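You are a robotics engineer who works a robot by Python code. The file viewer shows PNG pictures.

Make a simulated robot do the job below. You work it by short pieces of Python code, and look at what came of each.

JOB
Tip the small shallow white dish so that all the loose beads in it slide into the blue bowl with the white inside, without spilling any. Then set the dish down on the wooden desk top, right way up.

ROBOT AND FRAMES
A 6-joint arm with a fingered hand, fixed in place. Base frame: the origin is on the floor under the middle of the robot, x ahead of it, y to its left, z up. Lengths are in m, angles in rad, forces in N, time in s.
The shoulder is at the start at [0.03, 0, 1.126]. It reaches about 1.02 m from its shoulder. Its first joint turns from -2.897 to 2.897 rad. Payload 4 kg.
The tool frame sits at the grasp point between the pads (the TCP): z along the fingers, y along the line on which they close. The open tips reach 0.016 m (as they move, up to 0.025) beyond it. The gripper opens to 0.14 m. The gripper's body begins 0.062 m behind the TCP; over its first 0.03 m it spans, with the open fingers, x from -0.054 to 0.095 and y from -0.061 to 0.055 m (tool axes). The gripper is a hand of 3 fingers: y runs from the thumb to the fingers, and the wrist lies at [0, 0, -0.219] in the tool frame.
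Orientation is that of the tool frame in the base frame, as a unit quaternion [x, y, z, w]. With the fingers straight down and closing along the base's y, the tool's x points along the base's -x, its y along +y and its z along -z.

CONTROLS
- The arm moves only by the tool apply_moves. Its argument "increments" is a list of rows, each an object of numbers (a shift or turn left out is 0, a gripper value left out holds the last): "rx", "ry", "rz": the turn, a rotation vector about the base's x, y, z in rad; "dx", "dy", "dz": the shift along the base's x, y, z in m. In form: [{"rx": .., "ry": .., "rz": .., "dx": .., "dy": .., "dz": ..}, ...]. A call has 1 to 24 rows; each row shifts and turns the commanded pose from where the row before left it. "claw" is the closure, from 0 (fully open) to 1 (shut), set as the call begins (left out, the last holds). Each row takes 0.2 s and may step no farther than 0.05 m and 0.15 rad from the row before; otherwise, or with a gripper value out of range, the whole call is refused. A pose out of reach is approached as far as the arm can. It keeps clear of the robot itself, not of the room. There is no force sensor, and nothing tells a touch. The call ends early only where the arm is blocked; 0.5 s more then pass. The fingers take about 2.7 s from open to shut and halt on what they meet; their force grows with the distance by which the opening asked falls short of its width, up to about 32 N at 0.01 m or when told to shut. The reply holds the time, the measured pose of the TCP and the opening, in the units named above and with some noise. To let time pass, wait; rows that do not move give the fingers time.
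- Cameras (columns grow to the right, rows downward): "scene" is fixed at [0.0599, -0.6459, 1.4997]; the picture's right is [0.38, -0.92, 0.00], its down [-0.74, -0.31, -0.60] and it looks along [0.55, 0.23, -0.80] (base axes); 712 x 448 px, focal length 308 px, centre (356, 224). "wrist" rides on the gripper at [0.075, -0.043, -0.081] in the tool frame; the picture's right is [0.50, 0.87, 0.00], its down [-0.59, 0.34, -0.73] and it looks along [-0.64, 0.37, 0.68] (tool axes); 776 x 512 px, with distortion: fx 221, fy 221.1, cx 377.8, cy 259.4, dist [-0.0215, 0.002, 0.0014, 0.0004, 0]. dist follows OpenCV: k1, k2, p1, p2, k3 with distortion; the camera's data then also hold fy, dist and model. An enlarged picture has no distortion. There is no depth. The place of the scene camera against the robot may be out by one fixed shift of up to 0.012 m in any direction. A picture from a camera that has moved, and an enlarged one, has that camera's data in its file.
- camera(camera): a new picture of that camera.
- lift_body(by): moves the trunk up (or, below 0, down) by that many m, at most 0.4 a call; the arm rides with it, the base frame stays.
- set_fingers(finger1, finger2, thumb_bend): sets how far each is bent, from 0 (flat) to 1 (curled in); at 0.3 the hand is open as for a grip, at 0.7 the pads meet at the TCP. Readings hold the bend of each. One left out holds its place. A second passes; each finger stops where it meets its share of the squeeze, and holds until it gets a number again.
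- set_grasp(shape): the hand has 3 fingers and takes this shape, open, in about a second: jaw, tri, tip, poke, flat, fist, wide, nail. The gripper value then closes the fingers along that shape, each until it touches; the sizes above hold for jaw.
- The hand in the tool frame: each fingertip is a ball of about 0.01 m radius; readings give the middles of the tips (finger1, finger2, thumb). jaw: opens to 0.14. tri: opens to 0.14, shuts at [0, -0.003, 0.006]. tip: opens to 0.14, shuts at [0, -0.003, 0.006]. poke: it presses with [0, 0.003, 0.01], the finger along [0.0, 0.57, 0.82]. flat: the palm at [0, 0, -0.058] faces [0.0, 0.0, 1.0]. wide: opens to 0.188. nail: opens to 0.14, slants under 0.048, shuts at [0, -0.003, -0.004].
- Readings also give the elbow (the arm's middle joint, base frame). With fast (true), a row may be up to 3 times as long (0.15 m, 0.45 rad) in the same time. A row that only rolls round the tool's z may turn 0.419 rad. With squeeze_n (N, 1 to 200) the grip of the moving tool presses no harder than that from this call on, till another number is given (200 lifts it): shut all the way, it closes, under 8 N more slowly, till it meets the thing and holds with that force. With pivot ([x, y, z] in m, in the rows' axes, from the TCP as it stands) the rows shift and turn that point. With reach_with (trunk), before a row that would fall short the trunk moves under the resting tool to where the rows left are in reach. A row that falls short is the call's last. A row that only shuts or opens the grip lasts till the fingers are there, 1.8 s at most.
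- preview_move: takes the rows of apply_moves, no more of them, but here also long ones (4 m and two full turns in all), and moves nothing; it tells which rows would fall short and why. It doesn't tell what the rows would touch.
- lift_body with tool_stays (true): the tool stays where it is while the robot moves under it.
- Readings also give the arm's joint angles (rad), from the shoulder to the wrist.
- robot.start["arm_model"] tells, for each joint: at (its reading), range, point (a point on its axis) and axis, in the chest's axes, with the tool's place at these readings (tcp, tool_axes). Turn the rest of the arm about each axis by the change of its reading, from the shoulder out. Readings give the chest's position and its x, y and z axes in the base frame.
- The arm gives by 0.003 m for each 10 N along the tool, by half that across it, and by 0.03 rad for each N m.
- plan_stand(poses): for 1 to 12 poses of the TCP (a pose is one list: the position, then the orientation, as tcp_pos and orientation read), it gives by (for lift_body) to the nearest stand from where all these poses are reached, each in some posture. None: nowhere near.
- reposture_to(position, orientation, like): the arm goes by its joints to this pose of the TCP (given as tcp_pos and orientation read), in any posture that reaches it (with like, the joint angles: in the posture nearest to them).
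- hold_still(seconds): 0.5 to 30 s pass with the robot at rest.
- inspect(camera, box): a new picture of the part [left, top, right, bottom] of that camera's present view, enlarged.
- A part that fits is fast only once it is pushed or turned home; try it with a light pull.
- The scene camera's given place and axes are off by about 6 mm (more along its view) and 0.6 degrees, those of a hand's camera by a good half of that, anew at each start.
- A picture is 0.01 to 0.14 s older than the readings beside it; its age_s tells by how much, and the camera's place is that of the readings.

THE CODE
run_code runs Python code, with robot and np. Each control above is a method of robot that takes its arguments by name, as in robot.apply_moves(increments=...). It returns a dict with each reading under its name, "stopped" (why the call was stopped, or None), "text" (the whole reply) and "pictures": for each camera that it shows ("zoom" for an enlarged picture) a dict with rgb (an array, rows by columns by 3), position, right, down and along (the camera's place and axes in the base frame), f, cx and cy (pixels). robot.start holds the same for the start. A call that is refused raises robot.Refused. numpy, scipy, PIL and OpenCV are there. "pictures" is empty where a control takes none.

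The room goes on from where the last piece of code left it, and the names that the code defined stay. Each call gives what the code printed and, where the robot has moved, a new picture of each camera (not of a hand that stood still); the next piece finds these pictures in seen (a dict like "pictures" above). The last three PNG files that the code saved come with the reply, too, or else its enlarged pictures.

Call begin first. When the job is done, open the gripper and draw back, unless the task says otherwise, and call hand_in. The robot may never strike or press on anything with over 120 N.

Request:
begin()

```text
The code runs in /workdir/runs/start0.
time: 0.0
tcp_pos: [0.2025, -0.3013, 1.1817]
orientation: [0.0, 1.0, 0.0, -0.001]
width: 0.14
shape: jaw
bend: [0.3, 0.3, 0.3]
fingertips: [[0.0688, 0.0405, 0.0058], [-0.0697, 0.0398, 0.0054], [-0.0006, -0.0796, 0.0061]]
joint angles: [1.052, -0.22, 0.0, 1.808, 0.0, 1.569, -2.625]
elbow: [-0.0071, 0.0687, 1.4782]
trunk travel left (down, up): [-0.125, 0.465]
chest position: [0.001, -0.0014, 1.1244]
chest axes: [[1.0, 0.0002, -0.0001], [-0.0002, 1.0, 0.0], [0.0001, 0.0, 1.0]]
at 0 s; pictures: scene, wrist
```

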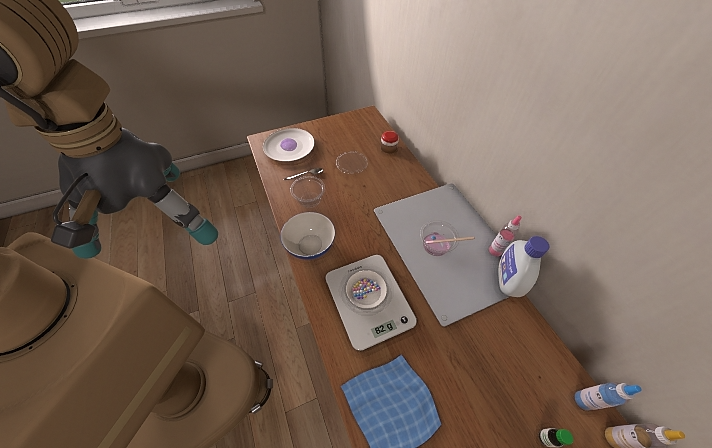

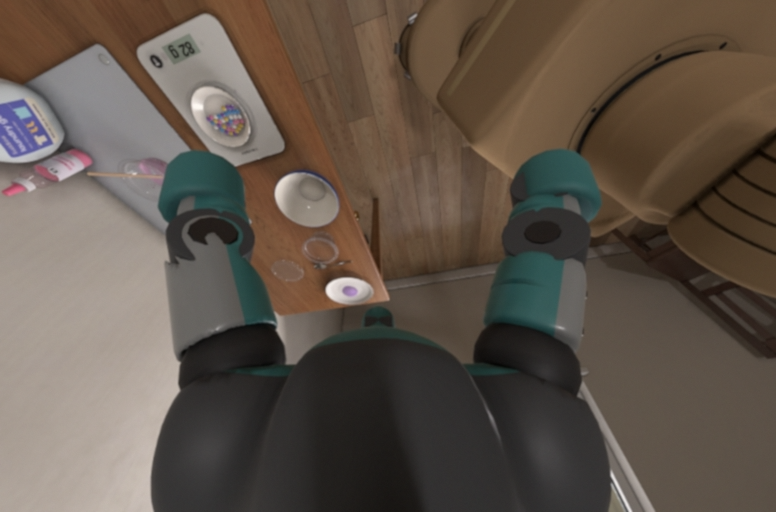

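```python
from PIL import Image
import json
for k,v in robot.start.items():
    if k not in ('pictures',): print(k, v)
for c,p in robot.start['pictures'].items():
    print(c,{k:v for k,v in p.items() if k!='rgb'})
r=robot.inspect(camera='scene',box=[270,190,430,360])
print({k:v for k,v in r['pictures']['zoom'].items() if k!='rgb'}, r['pictures']['zoom']['rgb'].shape)
Image.fromarray(r['pictures']['zoom']['rgb']).save('a.png')
r=robot.inspect(camera='scene',box=[330,255,405,325])
Image.fromarray(r['pictures']['zoom']['rgb']).save('b.png')
r=robot.inspect(camera='wrist',box=[130,10,350,240])
Image.fromarray(r['pictures']['zoom']['rgb']).save('c.png')
```

```text
stopped None
text time: 0.0
tcp_pos: [0.2025, -0.3013, 1.1817]
orientation: [0.0, 1.0, 0.0, -0.001]
width: 0.14
shape: jaw
bend: [0.3, 0.3, 0.3]
fingertips: [[0.0688, 0.0405, 0.0058], [-0.0697, 0.0398, 0.0054], [-0.0006, -0.0796, 0.0061]]
joint angles: [1.052, -0.22, 0.0, 1.808, 0.0, 1.569, -2.625]
elbow: [-0.0071, 0.0687, 1.4782]
trunk travel left (down, up): [-0.125, 0.465]
chest position: [0.001, -0.0014, 1.1244]
chest axes: [[1.0, 0.0002, -0.0001], [-0.0002, 1.0, 0.0], [0.0001, 0.0, 1.0]]
time 0.0
tcp_pos [0.2025, -0.3013, 1.1817]
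orientation [0.0, 1.0, 0.0, -0.001]
width 0.14
shape jaw
bend [0.3, 0.3, 0.3]
fingertips [[0.0688, 0.0405, 0.0058], [-0.0697, 0.0398, 0.0054], [-0.0006, -0.0796, 0.0061]]
joint angles [1.052, -0.22, 0.0, 1.808, 0.0, 1.569, -2.625]
elbow [-0.0071, 0.0687, 1.4782]
trunk travel left (down, up) [-0.125, 0.465]
chest position [0.001, -0.0014, 1.1244]
chest axes [[1.0, 0.0002, -0.0001], [-0.0002, 1.0, 0.0], [0.0001, 0.0, 1.0]]
arm_model {'at': [1.05278, -0.21921, 0.0, 1.80868, 0.00035, 1.56992, -2.62428], 'range': [[-2.86234, 2.86234], [-0.90757, 1.46608], [0.0, 0.0], [0.48869, 2.9147], [-2.86234, 2.86234], [-2.00713, 2.00713], [-3.00197, 3.00197]], 'point': [[0.0299, 0.0, -0.1654], [0.0299, 0.0, 0.0002], [0.0182, 0.0206, 0.1068], [-0.0093, 0.0688, 0.3555], [0.1524, -0.2149, 0.2764], [0.2019, -0.3018, 0.2764], [0.202, -0.3018, 0.2114]], 'axis': [[0.0001, 0.0, -1.0], [0.0, 0.0, 0.0], [0.0, 0.0, 0.0], [0.0, 0.0, 0.0], [0.4952, -0.8688, 0.0], [0.8688, 0.4952, 0.0005], [0.0009, -0.0006, -1.0]], 'slides': [False, False, False, False, False, False, False], 'tcp': [0.2021, -0.3019, 0.0573], 'tool_axes': [[-1.0, -0.0007, -0.0009], [-0.0007, 1.0, -0.0006], [0.0009, -0.0006, -1.0]]}
scene {'position': array([ 0.0599, -0.6459,  1.4997]), 'right': array([ 0.3838, -0.9234,  0.    ]), 'down': array([-0.739 , -0.3071, -0.5997]), 'along': array([ 0.5537,  0.2302, -0.8002]), 'f': 307.5, 'cx': 356.0, 'cy': 224.0, 'age_s': 0.085}
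wrist {'position': array([ 0.1286, -0.3443,  1.2627]), 'right': array([-5.017e-01,  8.651e-01, -5.000e-04]), 'down': array([0.5872, 0.341 , 0.7342]), 'along': array([ 0.6352,  0.368 , -0.679 ]), 'f': 221.0, 'cx': 377.8, 'cy': 259.4, 'fy': 221.1, 'dist': array([-0.0215,  0.002 ,  0.0014,  0.0004,  0.    ]), 'model': 'radial', 'age_s': 0.039}
{'position': array([ 0.0599, -0.6459,  1.4997]), 'right': array([ 0.3838, -0.9234,  0.    ]), 'down': array([-0.739 , -0.3071, -0.5997]), 'along': array([ 0.5537,  0.2302, -0.8002]), 'f': 810.3, 'cx': 371.8, 'cy': 89.6, 'age_s': 0.085} (448, 712, 3)
at 0 s; pictures: a.png, b.png, c.png
```

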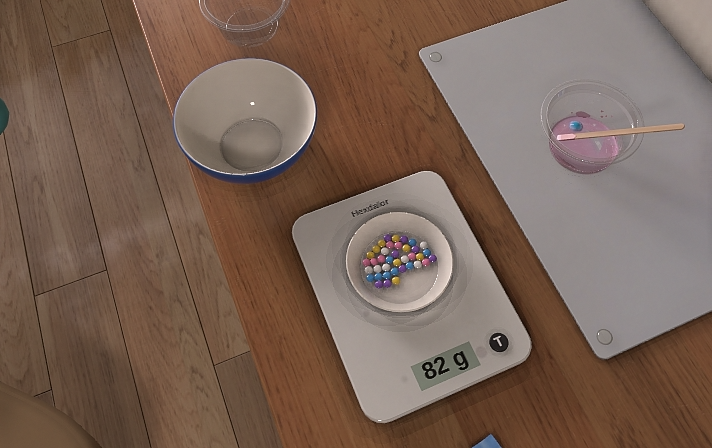

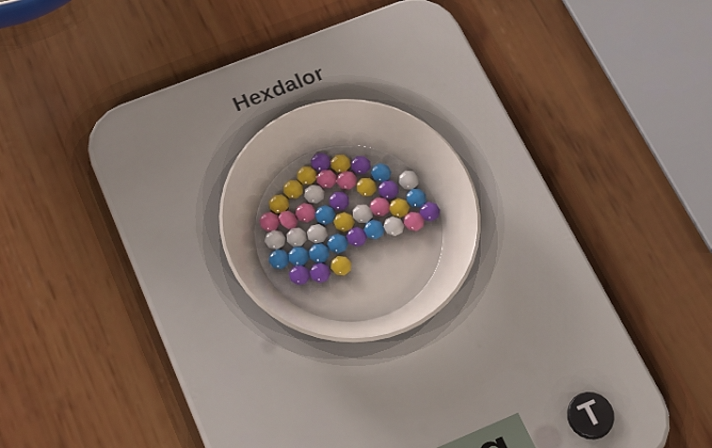

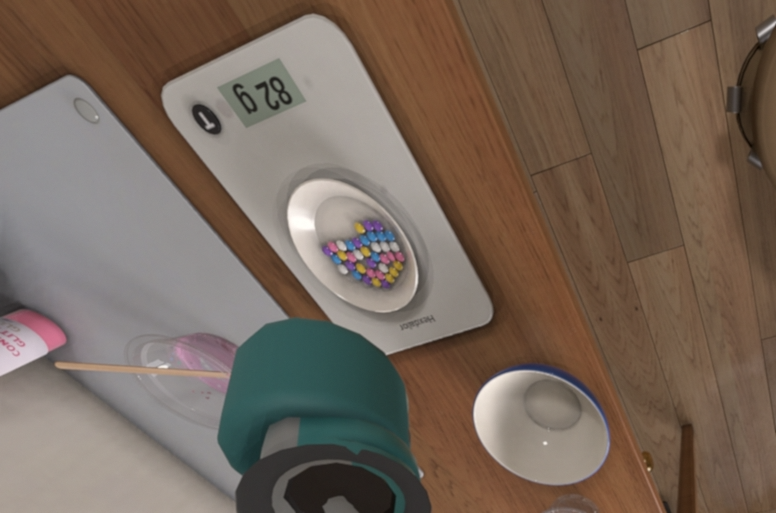

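```python
import cv2
from scipy.spatial.transform import Rotation as Rot
from scipy.optimize import least_squares
def ray(p,u,v):
    if 'dist' in p and p.get('dist') is not None:
        K=np.array([[p['f'],0,p['cx']],[0,p.get('fy',p['f']),p['cy']],[0,0,1]])
        x,y=cv2.undistortPoints(np.array([[[u,v]]],float),K,np.array(p['dist']))[0,0]
    else:
        x=(u-p['cx'])/p['f']; y=(v-p['cy'])/p['f']
    d=np.array(p['along'])+x*np.array(p['right'])+y*np.array(p['down'])
    return np.array(p['position']),d/np.linalg.norm(d)
def proj(p,P):
    P=np.atleast_2d(P)-np.array(p['position'])
    z=P@p['along'];x=P@p['right']/z;y=P@p['down']/z
    if 'dist' in p and p.get('dist') is not None:
        k1,k2,p1,p2,k3=p['dist'];r2=x*x+y*y
        s=1+k1*r2+k2*r2*r2
        x,y=x*s+2*p1*x*y+p2*(r2+2*x*x),y*s+p1*(r2+2*y*y)+2*p2*x*y
    return np.stack([p['f']*x+p['cx'],p.get('fy',p['f'])*y+p['cy']],1)
def tri(*rays):
    A=np.zeros((3,3));b=np.zeros(3)
    for o,d in rays:
        M=np.eye(3)-np.outer(d,d);A+=M;b+=M@o
    P=np.linalg.solve(A,b)
    return P,[np.linalg.norm(np.cross(P-o,d)) for o,d in rays]
def onz(p,u,v,z):
    o,d=ray(p,u,v);return o+d*(z-o[2])/d[2]
np.set_printoptions(precision=4,suppress=True)
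A=robot.inspect(camera='scene',box=[270,190,430,360])['pictures']['zoom']
B=robot.inspect(camera='scene',box=[330,255,405,325])['pictures']['zoom']
C=robot.inspect(camera='wrist',box=[130,10,350,240])['pictures']['zoom']
print({k:v for k,v in C.items() if k!='rgb'})
print('T',tri(ray(A,499,342),ray(C,206,119)))
print('yellow bead',tri(ray(B,341,266),ray(C,360,228)))
print('dish c',tri(ray(B,350,220),ray(C,352,245)))
print('bowl c',tri(ray(A,245,118),ray(C,541,426)))
print('bowl bottom',tri(ray(A,251,144),ray(C,552,404)))
print('mat',tri(ray(A,604,337),ray(C,87,110)))
```

```text
{'position': array([ 0.1286, -0.3443,  1.2627]), 'right': array([-0.5017,  0.8651, -0.0005]), 'down': array([0.5872, 0.341 , 0.7342]), 'along': array([ 0.6352,  0.368 , -0.679 ]), 'f': 465.4, 'cx': 691.7, 'cy': 553.8, 'age_s': 0.039}
T (array([ 0.3471, -0.6534,  0.768 ]), [np.float64(0.0025245186499615077), np.float64(0.0025245186499614704)])
yellow bead (array([ 0.3649, -0.5447,  0.7718]), [np.float64(0.0028064010978597355), np.float64(0.002806401097859762)])
dish c (array([ 0.3758, -0.5435,  0.7884]), [np.float64(0.0015521378837917996), np.float64(0.0015521378837916643)])
bowl c (array([ 0.4439, -0.3472,  0.8261]), [np.float64(0.0002732799269228886), np.float64(0.0002732799269228525)])
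bowl bottom (array([ 0.4472, -0.3452,  0.7728]), [np.float64(0.0007433638103480261), np.float64(0.0007433638103479017)])
mat (array([ 0.3945, -0.743 ,  0.7539]), [np.float64(0.0021917921436367437), np.float64(0.0021917921436367784)])
at 0 s; pictures: 005_zoom.png, 006_zoom.png, 007_zoom.png
```

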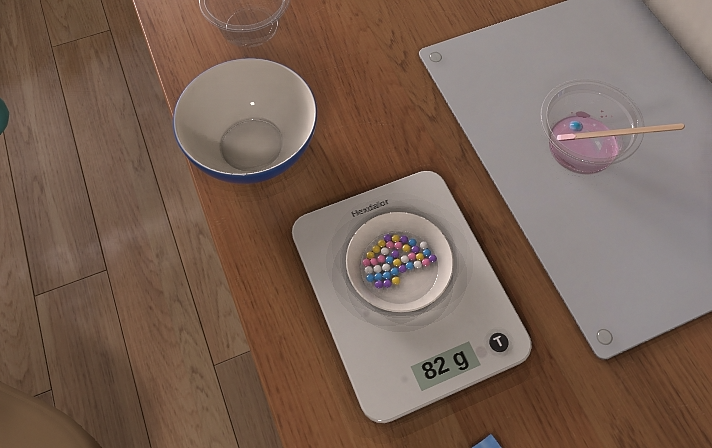

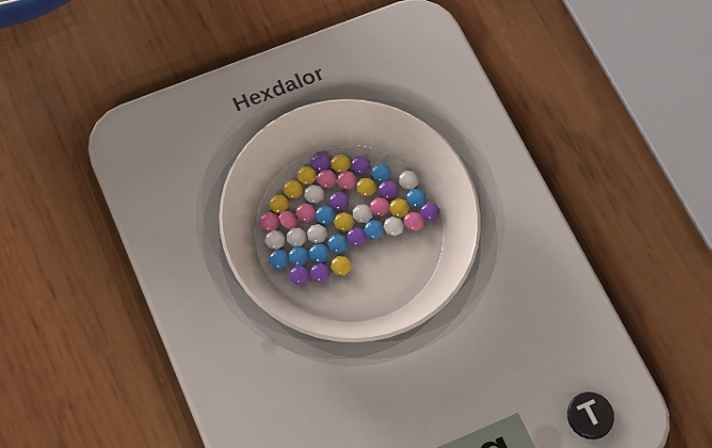

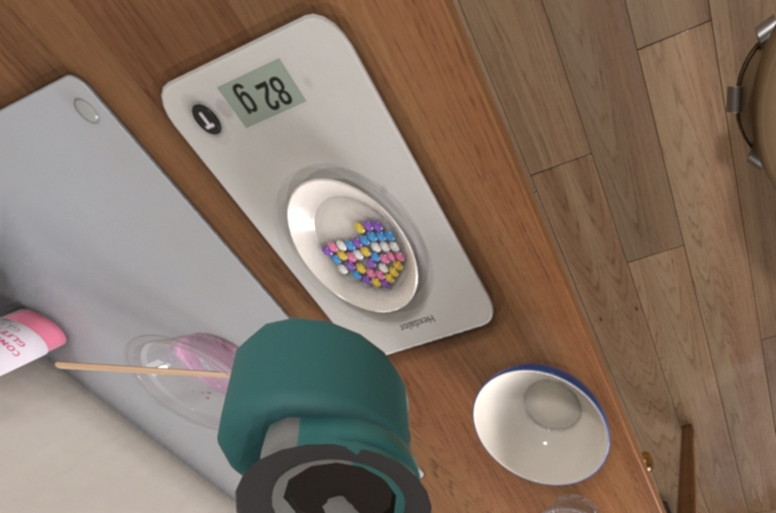

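```python
S0=robot.start['pictures']['scene']; W0=robot.start['pictures']['wrist']
def topmap(p,z,x0,x1,y0,y1,res=0.001,grid=0.05):
    xs=np.arange(x1,x0,-res); ys=np.arange(y1,y0,-res)
    X,Y=np.meshgrid(xs,ys,indexing='ij')
    uv=proj(p,np.stack([X.ravel(),Y.ravel(),np.full(X.size,z)],1)).reshape(*X.shape,2).astype(np.float32)
    im=cv2.remap(np.ascontiguousarray(p['rgb']),uv[...,0],uv[...,1],cv2.INTER_CUBIC)
    for x in np.arange(np.ceil(x0/grid)*grid,x1,grid):
        r=int(round((x1-x)/res)); cv2.line(im,(0,r),(12,r),(0,255,0),1); cv2.putText(im,'%.2f'%x,(14,r+4),0,0.35,(0,255,0))
        for y in np.arange(np.ceil(y0/grid)*grid,y1,grid):
            cv2.circle(im,(int(round((y1-y)/res)),r),1,(0,255,0),-1)
    for y in np.arange(np.ceil(y0/grid)*grid,y1,grid):
        c=int(round((y1-y)/res)); cv2.putText(im,'%.2f'%y,(c-18,12),0,0.35,(0,255,0))
    return im
D=robot.inspect(camera='scene',box=[230,90,560,400])['pictures']['zoom']
Image.fromarray(topmap(D,0.752,0.15,0.95,-1.0,0.1)).save('a.png')
state=robot.start
def pose(s=None):
    s=s or state
    return np.array(s['tcp_pos']),Rot.from_quat(s['orientation'])
def rows_to(p,R=None,step=0.03,rstep=0.1,frm=None):
    p0,R0=frm or pose()
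    R=R0 if R is None else R
    dp=np.array(p)-p0; dr=(R*R0.inv()).as_rotvec()
    n=int(max(1,np.ceil(np.linalg.norm(dp)/step),np.ceil(np.linalg.norm(dr)/rstep)))
    return [dict(dx=dp[0]/n,dy=dp[1]/n,dz=dp[2]/n,rx=dr[0]/n,ry=dr[1]/n,rz=dr[2]/n) for _ in range(n)]
def show(r):
    print({k:r[k] for k in ('time','tcp_pos','orientation','width','bend','joint angles','stopped')})
def mv(rows,**kw):
    global state
    for i in range(0,len(rows),24):
        r=robot.apply_moves(increments=[{k:float(v) for k,v in x.items()} for x in rows[i:i+24]],**kw); state=r
        if r['stopped']: print('STOPPED',r['text']); break
    show(r); return r
Rd=Rot.from_quat([0,1,0,0])
print(robot.preview_move(increments=rows_to([0.36,-0.5,1.0],Rd))['text'])
```

```text
every row is in reach
fingertips at the last pose, as now bent (base frame): [[0.29, -0.461, 0.995], [0.428, -0.461, 0.995], [0.36, -0.581, 0.995]]
at 0 s; pictures: scene, wrist, a.png
```

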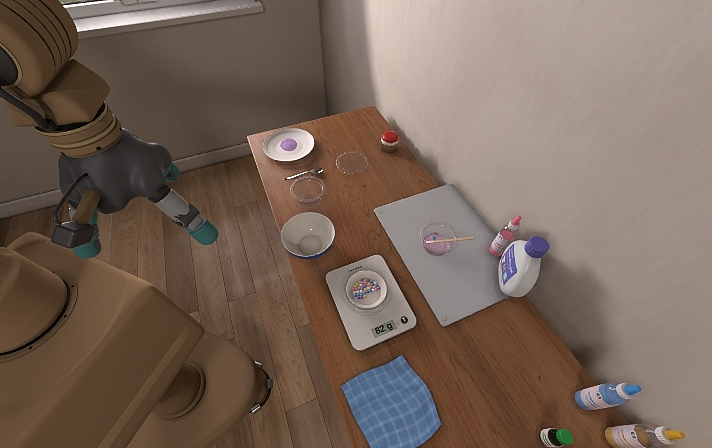

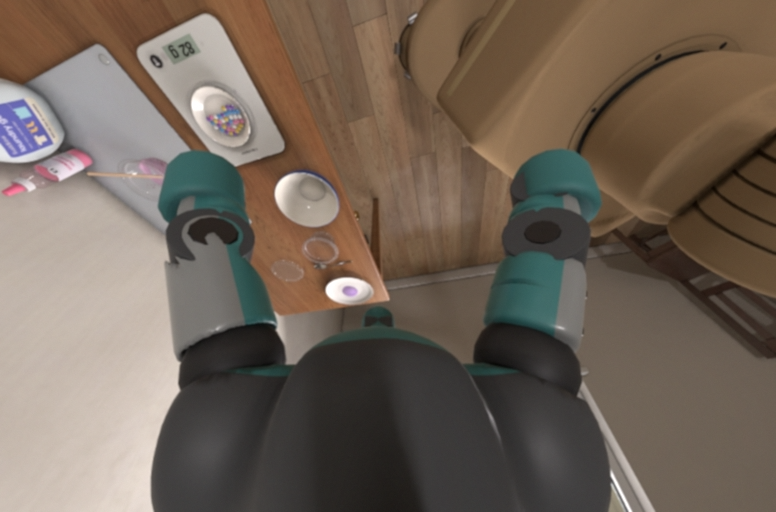

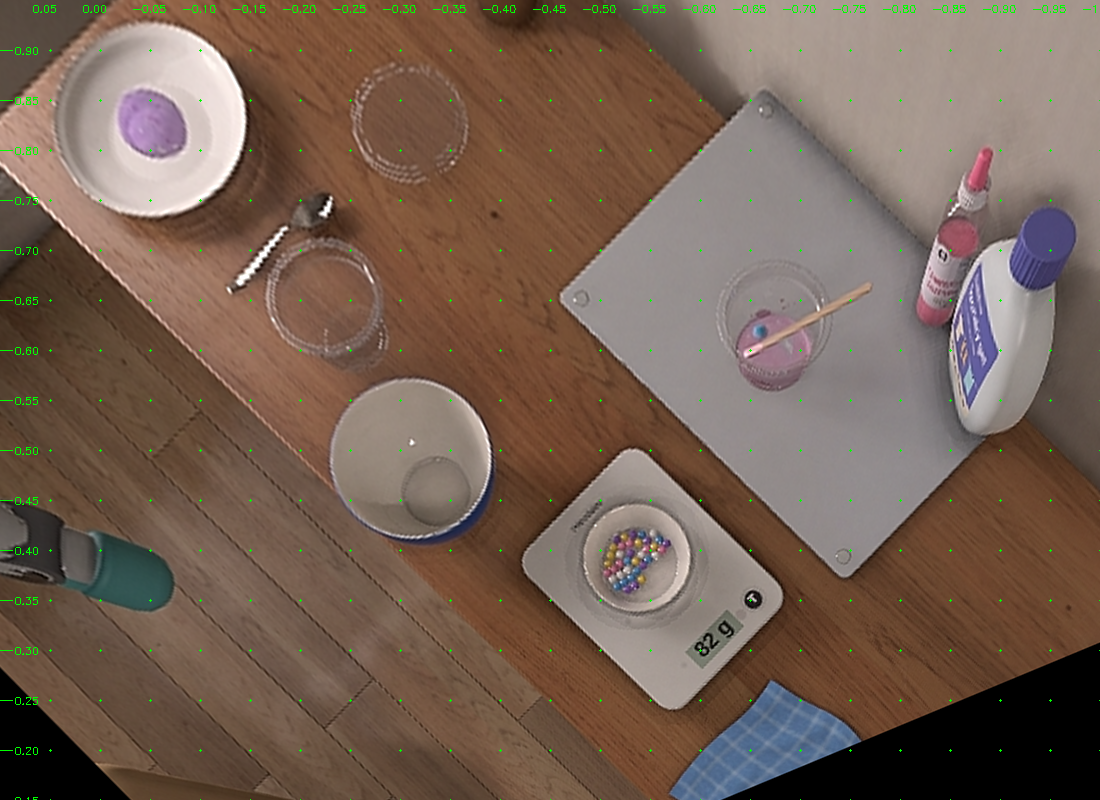

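```python
views=[]
def snap():
    r=robot.camera(camera='wrist'); views.append(r['pictures']['wrist']); return views[-1]
mv(rows_to([0.40,-0.40,1.03],Rd)); Image.fromarray(snap()['rgb']).save('a.png')
mv(rows_to([0.40,-0.37,0.93],Rd)); Image.fromarray(snap()['rgb']).save('b.png')
mv(rows_to([0.376,-0.544,0.93],Rd)); snap()
```

```text
{'time': 2.3, 'tcp_pos': [0.3994, -0.3974, 1.0297], 'orientation': [-0.001, 1.0, 0.0, -0.002], 'width': 0.14, 'bend': [0.3, 0.3, 0.3], 'joint angles': [0.822, 0.49, 0.0, 2.199, 0.0, 1.571, -2.395], 'stopped': None}
{'time': 3.6, 'tcp_pos': [0.4018, -0.3725, 0.9319], 'orientation': [0.0, 1.0, 0.0, 0.004], 'width': 0.14, 'bend': [0.3, 0.3, 0.3], 'joint angles': [0.789, 0.648, 0.0, 2.48, 0.007, 1.566, -2.36], 'stopped': None}
{'time': 5.2, 'tcp_pos': [0.3751, -0.5456, 0.9302], 'orientation': [-0.001, 1.0, 0.001, -0.001], 'width': 0.14, 'bend': [0.3, 0.3, 0.3], 'joint angles': [1.007, 0.883, 0.0, 2.238, 0.002, 1.573, -2.58], 'stopped': None}
at 5 s; pictures: scene, wrist, a.png, b.png
```

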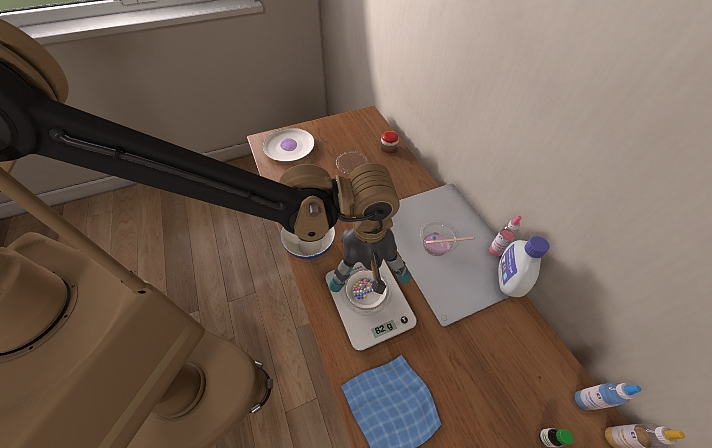

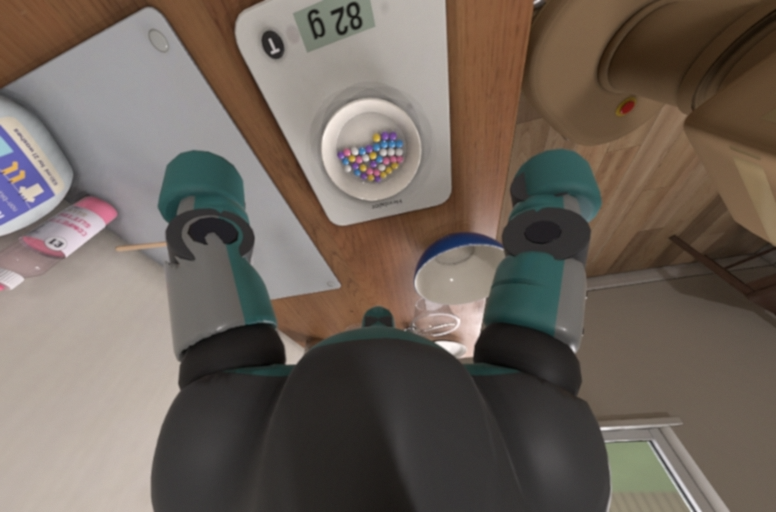

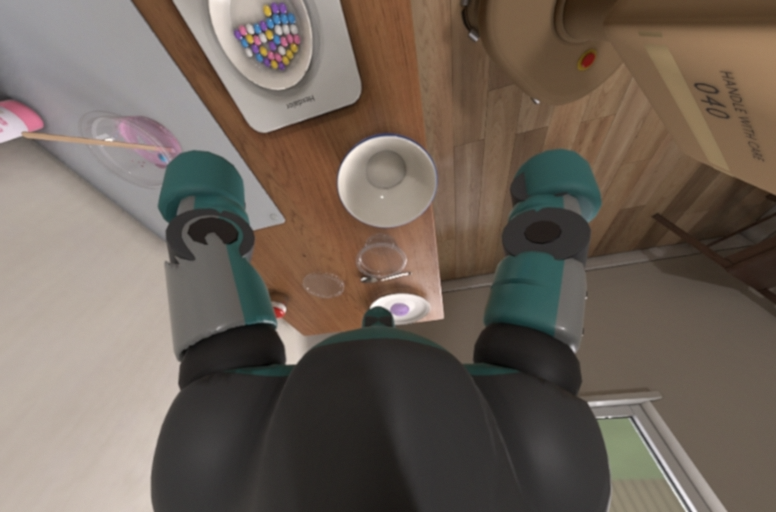

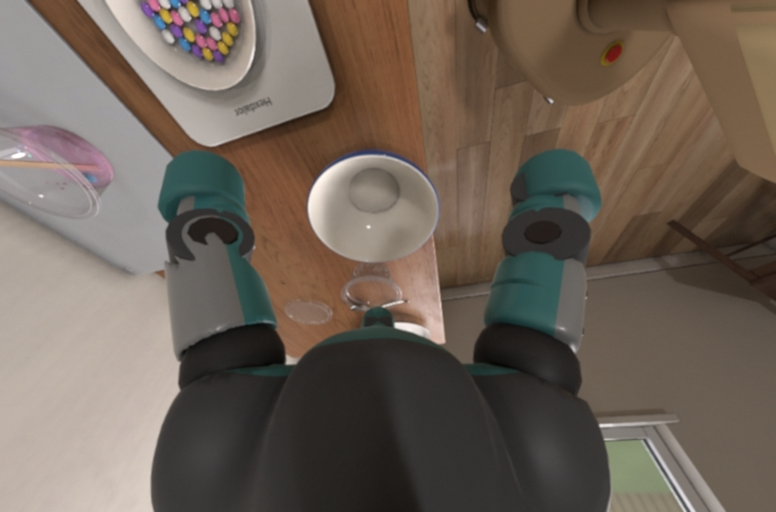

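```python
def zoom(cam,box,name=None):
    p=robot.inspect(camera=cam,box=box)['pictures']['zoom']
    if name: Image.fromarray(p['rgb']).save(name)
    return p
Z1=zoom('wrist',[230,0,470,230],'a.png')
mv(rows_to([0.376,-0.544,0.85],Rd)); snap()
Z2=zoom('wrist',[260,80,500,290],'b.png')
Z3=zoom('scene',[310,220,430,340],'c.png')
```

```text
{'time': 6.2, 'tcp_pos': [0.3769, -0.5439, 0.8488], 'orientation': [-0.001, 1.0, 0.0, 0.0], 'width': 0.14, 'bend': [0.3, 0.3, 0.3], 'joint angles': [1.004, 1.035, 0.0, 2.381, 0.0, 1.569, -2.576], 'stopped': None}
at 7 s; pictures: scene, wrist, a.png, b.png, c.png
```

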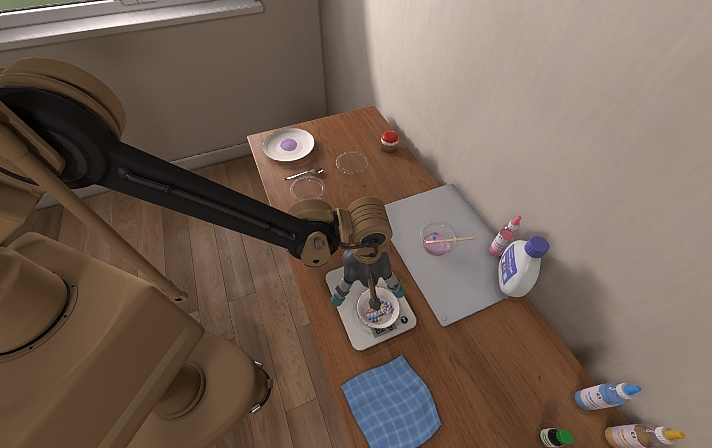

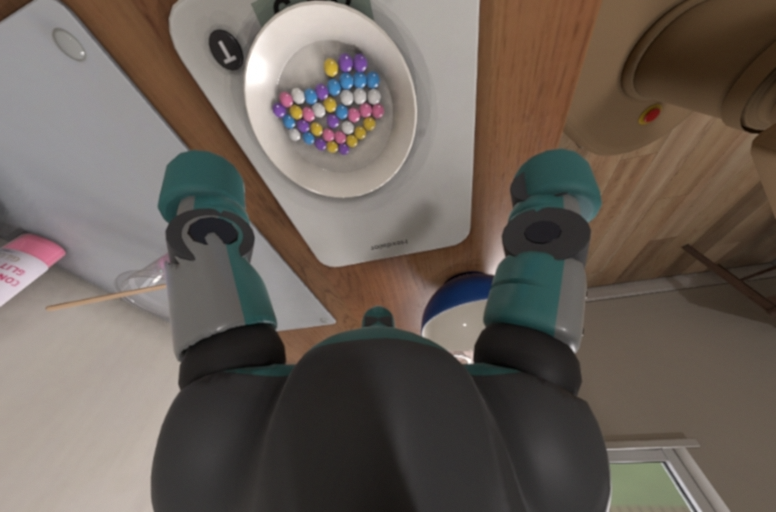

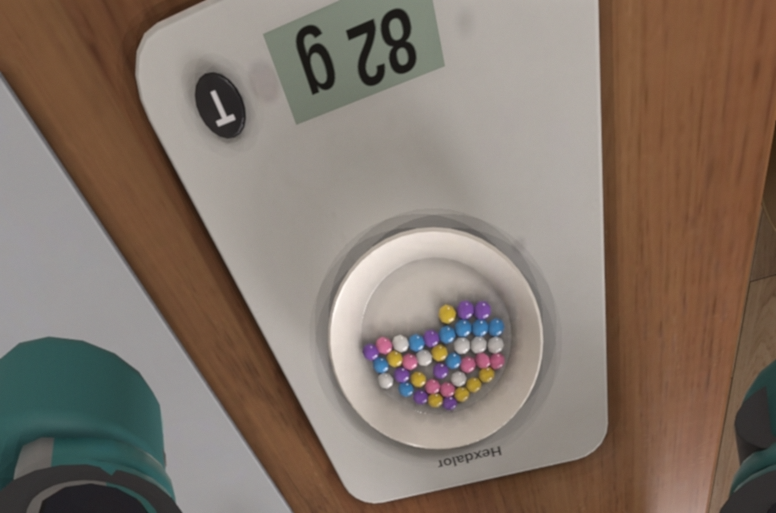

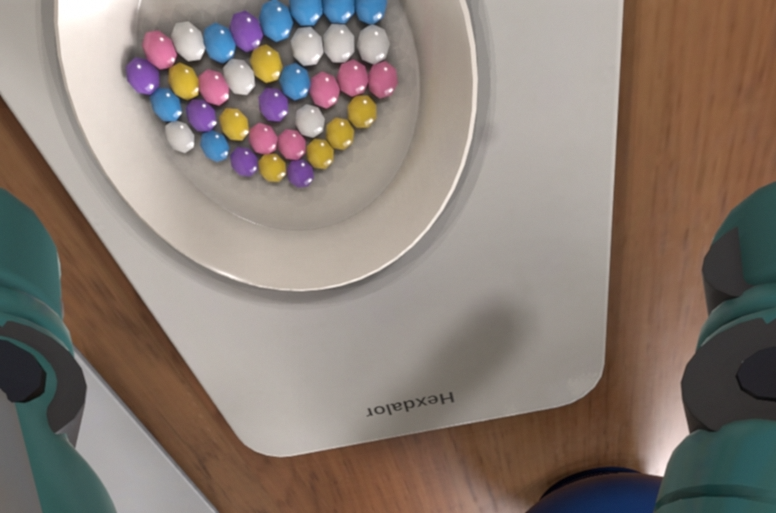

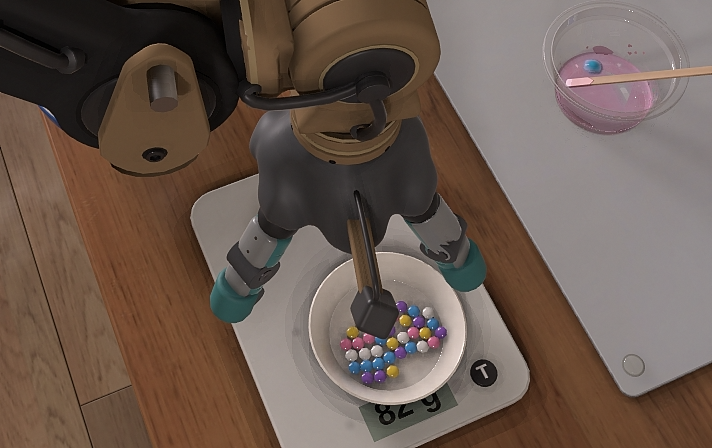

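```python
mv(rows_to([0.376,-0.544,0.93],Rd)); v1=snap()
Z4=zoom('wrist',[230,0,470,230],'a.png')
state=robot.hold_still(seconds=3)
Z5=zoom('wrist',[230,0,470,230],'b.png')
print(np.abs(Z4['rgb'].astype(int)-Z5['rgb']).mean())
```

```text
{'time': 7.8, 'tcp_pos': [0.3749, -0.5444, 0.9284], 'orientation': [0.004, 1.0, -0.001, 0.0], 'width': 0.14, 'bend': [0.3, 0.3, 0.3], 'joint angles': [1.005, 0.881, 0.0, 2.241, 0.0, 1.571, -2.567], 'stopped': None}
2.31728076874125
at 11 s; pictures: scene, wrist, a.png, b.png
```

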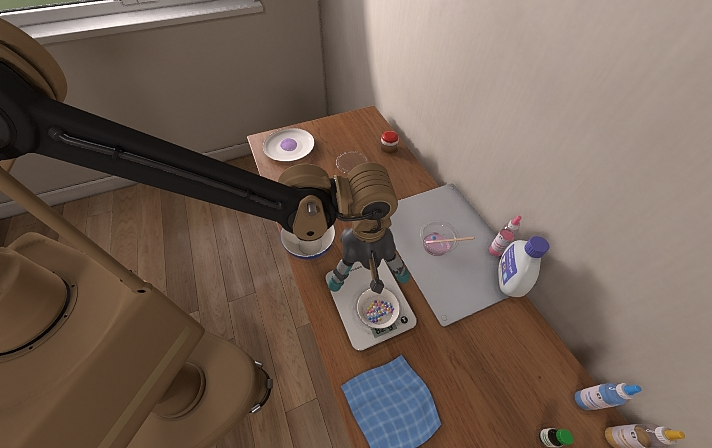

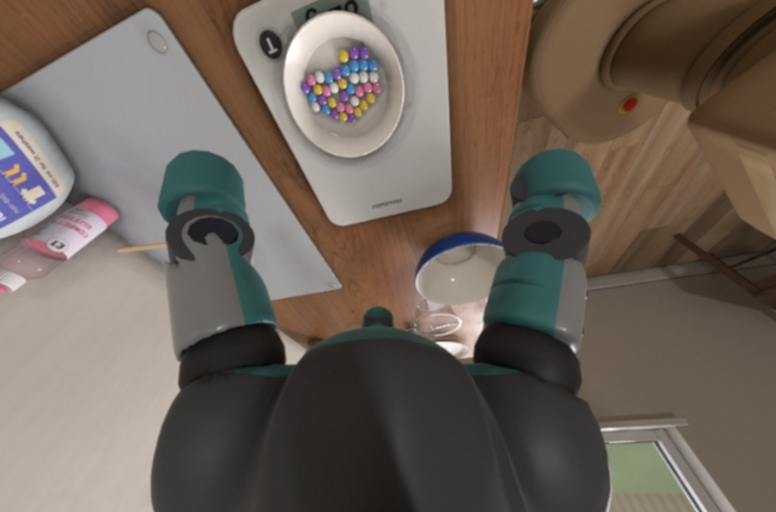

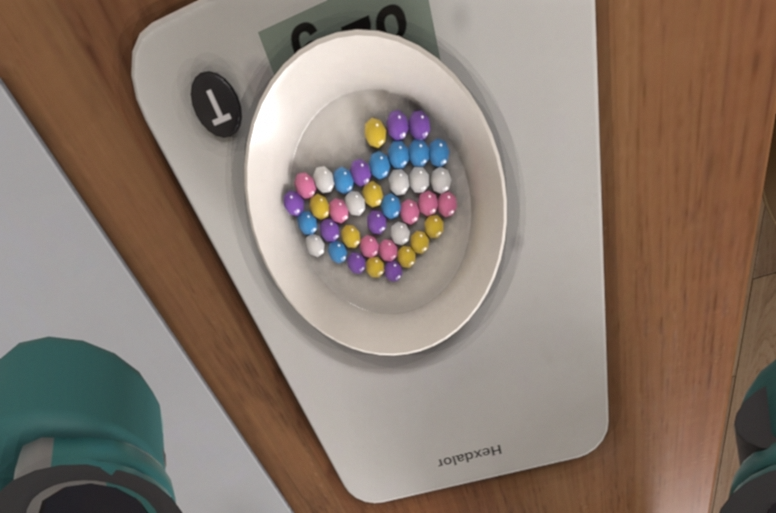

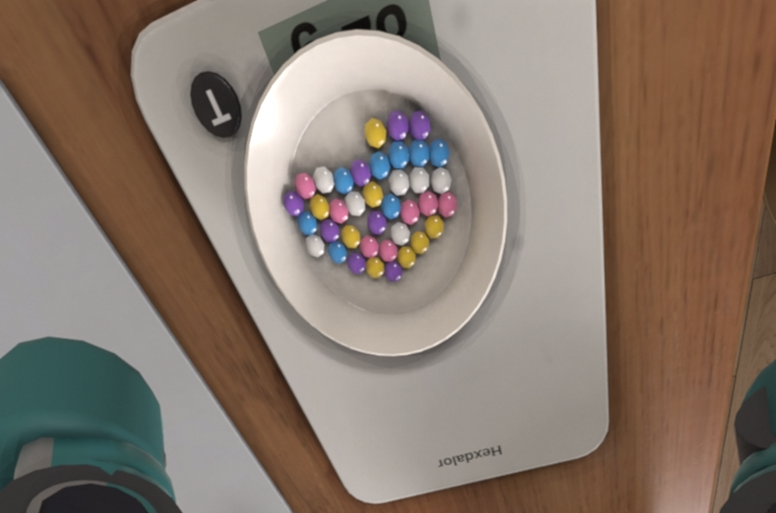

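```python
from scipy.ndimage import map_coordinates, gaussian_filter
def circ(c,r,n=120):
    t=np.linspace(0,2*np.pi,n,endpoint=False)
    return np.stack([c[0]+r*np.cos(t),c[1]+r*np.sin(t),np.full(n,c[2])],1)
def fitc(obs,x0):
    def res(x):
        out=[]
        for p,pts in obs:
            for u,v in pts:
                P=onz(p,u,v,x[2]); out.append((np.hypot(*(P[:2]-x[:2]))-x[3])*1000)
        return out
    s=least_squares(res,x0,loss='soft_l1',f_scale=0.5); return s.x,np.std(res(s.x))
def draw(p,curves,name,sc=1):
    im=cv2.resize(p['rgb'],None,fx=sc,fy=sc,interpolation=cv2.INTER_CUBIC).copy()
    for c in curves:
        for u,v in proj(p,c): cv2.circle(im,(int(round(u*sc)),int(round(v*sc))),1,(255,0,0),-1)
    Image.fromarray(im).save(name)
rimZ5=[(360,30),(245,170),(507,210),(392,355),(290,300),(275,75),(455,90),(470,322)]
rimZ2=[(300,291),(478,80),(57,20),(140,212),(430,226)]
rimZ3=[(309,326),(466,329),(388,403),(335,270),(440,270)]
print('dish new',fitc([(Z5,rimZ5),(Z2,rimZ2),(Z3,rimZ3)],[0.35,-0.59,0.788,0.052]))
# beads + marks from wrist views only
print('purple end',tri(ray(Z5,293,204),ray(Z2,143,76),ray(Z3,441,332)))
print('purple tip',tri(ray(Z5,393,270),ray(Z2,300,172),ray(Z3,401,306)))
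print('T',tri(ray(Z5,216,104),ray(views[3],226,50),ray(C,206,119),ray(Z3,483,373)))
print('T wrist',tri(ray(Z5,216,104),ray(views[3],226,50),ray(C,206,119)))
print('H',tri(ray(Z5,470,457),ray(Z2,410,405),ray(views[1],253,107),ray(views[0],300,102),ray(C,417,324)))
print('old dish',fitc([(Z1,[(329,335),(543,342),(435,228),(440,449)]),(B,[(220,215),(481,222),(350,99),(350,342)]),(C,[(287,218),(419,272),(322,178),(383,313)])],[0.35,-0.59,0.788,0.052]))
print('bowl',fitc([(views[0],[(338,181),(437,181),(388,137),(388,227)]),(views[1],[(308,208),(439,208),(373,154),(373,262)]),(A,[(174,122),(317,113),(248,58),(243,177)]),(C,[(473,412),(610,440),(530,369),(553,485)])],[0.444,-0.347,0.82,0.07]))
```

```text
dish new (array([ 0.3541, -0.5898,  0.7687,  0.0535]), np.float64(2.442027074958417))
purple end (array([ 0.3615, -0.6216,  0.7725]), [np.float64(0.0034408793793599722), np.float64(0.0006488145005074478), np.float64(0.00408397701791935)])
purple tip (array([ 0.3747, -0.5808,  0.7448]), [np.float64(0.002943902649136648), np.float64(0.0038017591338693965), np.float64(0.006576184232024626)])
T (array([ 0.349 , -0.6549,  0.7665]), [np.float64(0.0029587491086047473), np.float64(0.0006242620038684101), np.float64(0.001450840472410823), np.float64(0.0045702142903542705)])
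T wrist (array([ 0.3522, -0.658 ,  0.761 ]), [np.float64(0.0005839213447257295), np.float64(0.0010277651300897625), np.float64(0.0006912198772596265)])
H (array([ 0.438 , -0.4951,  0.7576]), [np.float64(6.356994776048252e-05), np.float64(0.001055726027122591), np.float64(0.0010132236572693361), np.float64(0.0011038807581216297), np.float64(0.0014862360213925563)])
old dish (array([ 0.3889, -0.5461,  0.774 ,  0.0527]), np.float64(3.3890371947239677))
bowl (array([ 0.4667, -0.342 ,  0.8042,  0.0745]), np.float64(3.138097645865549))
at 11 s; pictures: none, as the robot has not moved
```

```python
def Ry(deg): return Rot.from_euler('z',deg,degrees=True)*Rd
cal=[]
def calview(box,name=None):
    global state
    state=robot.hold_still(seconds=0.5)
    r=robot.inspect(camera='wrist',box=box); p=r['pictures']['zoom']
    f=robot.camera(camera='wrist')['pictures']['wrist']
    cal.append((p,f,r.get('tcp_pos'),r.get('orientation')))
    if name: Image.fromarray(p['rgb']).save(name)
    return p
mv(rows_to([0.355,-0.59,0.93],Ry(-60))); calview([200,20,560,260],'a.png')
mv(rows_to([0.355,-0.59,0.93],Ry(-150))); calview([200,20,560,260],'b.png')
mv(rows_to([0.40,-0.55,0.90],Ry(-150))); calview([200,60,560,300],'c.png')
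```

```text
{'time': 13.4, 'tcp_pos': [0.3552, -0.59, 0.9307], 'orientation': [0.498, 0.867, -0.001, 0.0], 'width': 0.14, 'bend': [0.3, 0.3, 0.3], 'joint angles': [1.068, 0.944, 0.0, 2.164, 0.0, 1.567, -1.595], 'stopped': None}
{'time': 17.4, 'tcp_pos': [0.3548, -0.5911, 0.931], 'orientation': [0.966, 0.259, 0.0, 0.0], 'width': 0.14, 'bend': [0.3, 0.3, 0.3], 'joint angles': [1.068, 0.948, 0.0, 2.164, 0.0, 1.571, -0.021], 'stopped': None}
{'time': 18.9, 'tcp_pos': [0.4011, -0.5496, 0.901], 'orientation': [0.966, 0.26, 0.0, 0.001], 'width': 0.14, 'bend': [0.3, 0.3, 0.3], 'joint angles': [0.976, 0.974, 0.0, 2.246, -0.002, 1.569, 0.068], 'stopped': None}
at 19 s; pictures: scene, wrist, a.png, b.png, c.png
```

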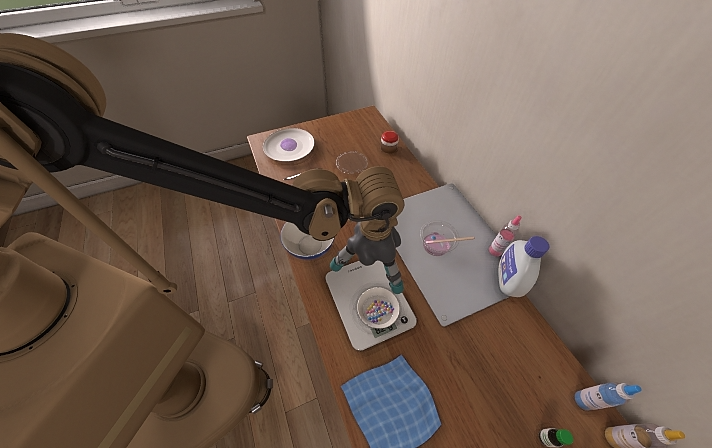

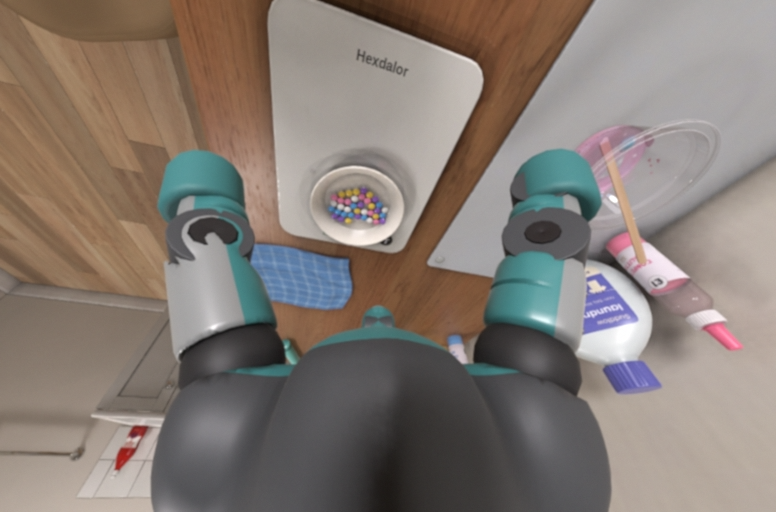

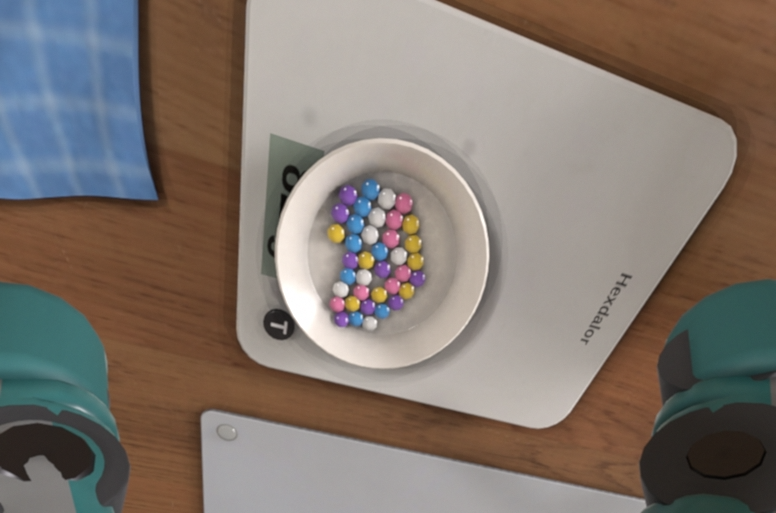

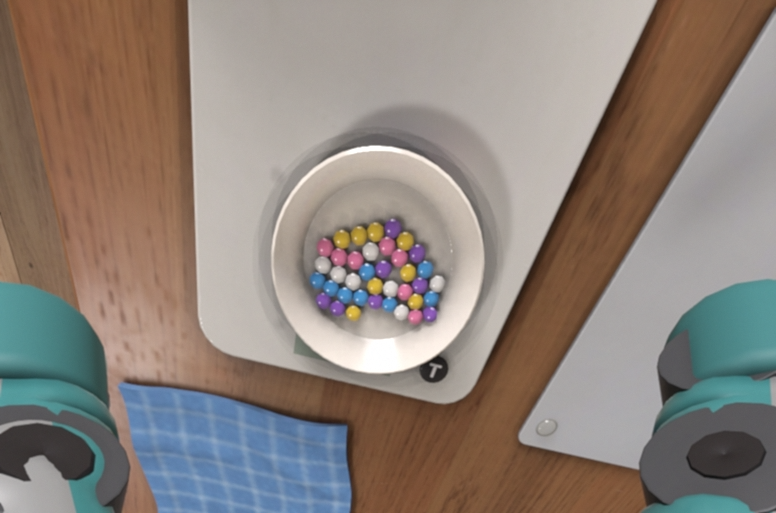

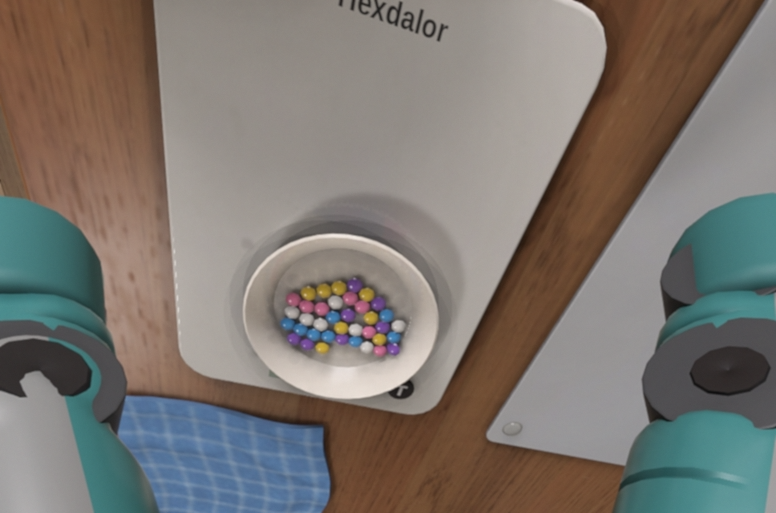

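```python
K1,K2,K3=[c[0] for c in cal]
def corr(p,x):
    M=np.stack([p['right'],p['down'],p['along']],1)
    M2=M@Rot.from_rotvec(x[:3]).as_matrix()
    q=dict(p); q['position']=np.array(p['position'])+M@x[3:6]
    q['right'],q['down'],q['along']=M2.T; return q
W='w';S='s'
pts={
'T':[(W,Z5,216,104),(W,views[3],226,50),(W,C,206,119),(S,Z3,483,373),(S,A,499,342),(W,K1,279,324),(W,K2,434,370),(W,Z1,220,105)],
'yel':[(W,Z5,375,132),(S,Z3,392,371),(W,K1,336,233),(W,K2,353,313),(W,K3,322,348),(W,views[3],331,67)],
'pend':[(W,Z5,293,204),(W,Z2,143,76),(S,Z3,441,332),(W,K1,342,320),(W,K2,430,314),(W,K3,393,349)],
'ptip':[(W,Z5,393,270),(W,Z2,300,172),(W,K1,417,278),(W,K2,393,228),(W,K3,355,285)],
'pink':[(W,Z5,447,204),(W,Z2,383,79),(S,Z3,345,344),(W,K1,404,203),(W,K2,325,246),(W,K3,293,299)],
'mat':[(S,A,604,337),(W,C,87,110),(S,Z3,634,365),(W,K1,227,432),(W,K2,546,427),(W,K3,512,428),(W,views[3],70,44),(W,v1,157,42)],
'H':[(W,Z5,470,457),(W,Z2,410,405),(W,views[1],253,107),(W,views[0],300,102),(W,C,417,324),(W,K1,607,309),(S,B,278,88)],
'bb':[(S,A,251,144),(W,C,552,404),(W,views[0],386,169),(W,views[1],374,190)],
}
circs={'dish':[(W,Z5,rimZ5),(W,Z2,rimZ2),(S,Z3,rimZ3),(W,K1,[(276,255),(490,255),(380,139),(383,368)]),(W,K2,[(272,258),(484,260),(376,146),(378,373)]),(W,K3,[(244,312),(438,318),(335,234),(345,398)])],
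'bowl':[(W,views[0],[(338,181),(437,181),(388,137),(388,227)]),(W,views[1],[(308,208),(439,208),(373,154),(373,262)]),(S,A,[(174,122),(317,113),(248,58),(243,177)]),(W,C,[(473,412),(610,440),(530,369),(553,485)])],
'floor':[(W,Z2,[(420,85),(300,231),(215,210),(385,185)]),(W,Z5,[(370,90),(471,215),(390,314),(310,118)]),(W,K2,[(378,178),(304,245),(454,250)]),(W,K3,[(340,250),(274,295),(410,305)])]}
names=list(pts); cn=list(circs)
x0=np.concatenate([np.zeros(12)]+[tri(*[ray(p,u,v) for _,p,u,v in pts[n]])[0] for n in names]+[[0.355,-0.59,0.78,0.053],[0.45,-0.345,0.81,0.073],[0.355,-0.59,0.765,0.037]])
def res(x):
    out=list(x[0:3]/0.006)+list(x[3:6]/0.003)+list(x[6:9]/0.01)+list(x[9:12]/0.008)
    cc=lambda k,p: corr(p,x[:6] if k==W else x[6:12])
    for i,n in enumerate(names):
        P=x[12+3*i:15+3*i]
        for k,p,u,v in pts[n]:
            out+=list((proj(cc(k,p),P)[0]-[u,v])/p['f']/0.003)
    o=12+3*len(names)
    for i,n in enumerate(cn):
        c=x[o+4*i:o+4*i+4]
        for k,p,L in circs[n]:
            q=cc(k,p)
            for u,v in L:
                P=onz(q,u,v,c[2]); out.append((np.hypot(*(P[:2]-c[:2]))-c[3])/np.linalg.norm(P-q['position'])/0.003)
    return np.array(out)
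s=least_squares(res,x0,loss='soft_l1'); X=s.x
sd=np.sqrt(np.diag(np.linalg.inv(s.jac.T@s.jac)))
print('rms',np.std(res(X)),'wrist',X[:6],'scene',X[6:12])
for i,n in enumerate(names): print(n,X[12+3*i:15+3*i],sd[12+3*i:15+3*i])
o=12+3*len(names)
for i,n in enumerate(cn): print(n,X[o+4*i:o+4*i+4],sd[o+4*i:o+4*i+4])
cw=lambda p:corr(p,X[:6]); cs=lambda p:corr(p,X[6:12])
```

```text
rms 0.821287918814015 wrist [ 0.0032  0.0031  0.0048 -0.0009  0.0017  0.0017] scene [-0.0003  0.0059  0.0033  0.0023 -0.0028  0.0049]
T [ 0.354  -0.6581  0.757 ] [0.0007 0.0009 0.0042]
yel [ 0.3305 -0.602   0.7637] [0.0003 0.0004 0.0038]
pend [ 0.3668 -0.6227  0.7651] [0.0004 0.0005 0.0038]
ptip [ 0.3689 -0.5774  0.7634] [0.0004 0.0003 0.0038]
pink [ 0.3361 -0.5676  0.7635] [0.0003 0.0003 0.0038]
mat [ 0.4015 -0.749   0.743 ] [0.0008 0.0013 0.0039]
H [ 0.4388 -0.4937  0.7566] [0.0007 0.0005 0.0037]
bb [ 0.4644 -0.3432  0.7462] [0.0025 0.0014 0.0061]
dish [ 0.3537 -0.5892  0.7768  0.051 ] [0.0003 0.0003 0.0037 0.0003]
bowl [ 0.4696 -0.3401  0.801   0.0751] [0.0016 0.0009 0.0043 0.0008]
floor [ 0.3535 -0.5901  0.7645  0.0378] [0.0004 0.0004 0.0038 0.0003]
at 19 s; pictures: none, as the robot has not moved
```

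```python
bowl=np.array([0.4696,-0.3401,0.801]); dish=np.array([0.3537,-0.5892,0.7768])
def pourR(ddeg,tilt,gap):
    # gap: direction (deg, base frame at yaw 0) of the finger gap used; ddeg: pour direction
    d=np.radians(ddeg); ax=np.array([-np.sin(d),np.cos(d),0])
    return Rot.from_rotvec(ax*np.radians(tilt))*Ry(ddeg-gap)
for gap in (90,-30):
  for dd in (-180,-150,-120,-90,60,90,120,150):
    yaw=(dd-gap+180)%360-180
    if yaw>20: yaw-=360
    if yaw<-290: continue
    p0,R0=pose()
    rows=[dict(dx=bowl[0]-p0[0],dy=bowl[1]-p0[1],dz=0.88-p0[2],rz=np.radians(yaw+150))]
    d=np.radians(dd); ax=np.array([-np.sin(d),np.cos(d),0])*np.radians(10)
    rows+=[dict(rx=ax[0],ry=ax[1],dz=-0.003) for _ in range(9)]
    t=robot.preview_move(increments=[{k:float(v) for k,v in r.items()} for r in rows])['text']
    print(gap,dd,yaw,t[:330].replace('\n',' | '))
```

```text
90 -180 -270 would fall short: row 6, 7, 8, 9, 10 (row 6: joint 3 at its end (1 is at the shoulder); short by 0.004 m and 0.175 rad; no clear posture reaches the last pose from here; with reach_with the robot looks for a place from which the rows are in reach) | fingertips at the last pose, as now bent (base frame): [[0.474, -0.409, 0.812], [0
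90 -150 -240 would fall short: row 9, 10 (row 9: joint 3 at its end (1 is at the shoulder); short by 0.004 m and 0.175 rad; the last pose is in reach with the trunk moved by -0.1 m; with reach_with the robot looks for a place from which the rows are in reach) | fingertips at the last pose, as now bent (base frame): [[0.508, -0.396, 0.812], [0.
90 -120 -210 would fall short: row 9, 10 (row 9: joint 5 at its end (1 is at the shoulder); short by 0.003 m and 0.105 rad; no clear posture reaches the last pose from here; it does with the tool turned by [0.0, 0.0, -0.262] rad about the base axes; with reach_with the robot looks for a place from which the rows are in reach) | fingertips at t
90 -90 -180 would fall short: row 5, 6, 7, 8, 9, 10 (row 5: joint 5 at its end (1 is at the shoulder); short by 0.001 m and 0.07 rad; no clear posture reaches the last pose from here; with reach_with the robot looks for a place from which the rows are in reach) | fingertips at the last pose, as now bent (base frame): [[0.537, -0.334, 0.812], 
90 60 -30 every row is in reach | fingertips at the last pose, as now bent (base frame): [[0.406, -0.31, 0.812], [0.525, -0.379, 0.812], [0.465, -0.345, 0.932]]
90 90 0 would fall short: row 7, 8, 9, 10 (row 7: joint 3 at its end (1 is at the shoulder); short by 0.005 m and 0.175 rad; no clear posture reaches the last pose from here; it does with the tool turned by [0.0, 0.0, -0.524] rad about the base axes; with reach_with the robot looks for a place from which the rows are in reach) | fingertip
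-30 -180 -150 would fall short: row 6, 7, 8, 9, 10 (row 6: joint 3 at its end (1 is at the shoulder); short by 0.004 m and 0.175 rad; no clear posture reaches the last pose from here; with reach_with the robot looks for a place from which the rows are in reach) | fingertips at the last pose, as now bent (base frame): [[0.474, -0.34, 0.932], [0.
-30 -150 -120 would fall short: row 9, 10 (row 9: joint 3 at its end (1 is at the shoulder); short by 0.004 m and 0.157 rad; the last pose is in reach with the trunk moved by -0.1 m; with reach_with the robot looks for a place from which the rows are in reach) | fingertips at the last pose, as now bent (base frame): [[0.473, -0.337, 0.932], [0.
-30 -120 -90 would fall short: row 9, 10 (row 9: joint 5 at its end (1 is at the shoulder); short by 0.003 m and 0.14 rad; no clear posture reaches the last pose from here; it does with the tool turned by [-0.052, 0.035, -0.244] rad about the base axes; with reach_with the robot looks for a place from which the rows are in reach) | fingertips 
-30 -90 -60 would fall short: row 5, 6, 7, 8, 9, 10 (row 5: joint 5 at its end (1 is at the shoulder); short by 0.002 m and 0.07 rad; no clear posture reaches the last pose from here; with reach_with the robot looks for a place from which the rows are in reach) | fingertips at the last pose, as now bent (base frame): [[0.468, -0.334, 0.932], 
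-30 60 -270 every row is in reach | fingertips at the last pose, as now bent (base frame): [[0.465, -0.344, 0.932], [0.405, -0.31, 0.812], [0.525, -0.379, 0.812]]
-30 90 -240 would fall short: row 7, 8, 9, 10 (row 7: joint 3 at its end (1 is at the shoulder); short by 0.005 m and 0.192 rad; no clear posture reaches the last pose from here; it does with the tool turned by [0.14, 0.0, -0.506] rad about the base axes; with reach_with the robot looks for a place from which the rows are in reach) | fingerti
-30 120 -210 would fall short: row 5, 6, 7, 8, 9, 10 (row 5: joint 3 at its end (1 is at the shoulder); short by 0.003 m and 0.087 rad; no clear posture reaches the last pose from here; with reach_with the robot looks for a place from which the rows are in reach) | fingertips at the last pose, as now bent (base frame): [[0.471, -0.345, 0.932],
-30 150 -180 would fall short: row 5, 6, 7, 8, 9, 10 (row 5: joint 3 at its end (1 is at the shoulder); short by 0.004 m and 0.122 rad; no clear posture reaches the last pose from here; with reach_with the robot looks for a place from which the rows are in reach) | fingertips at the last pose, as now bent (base frame): [[0.473, -0.343, 0.932],
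at 19 s; pictures: scene, wrist
```

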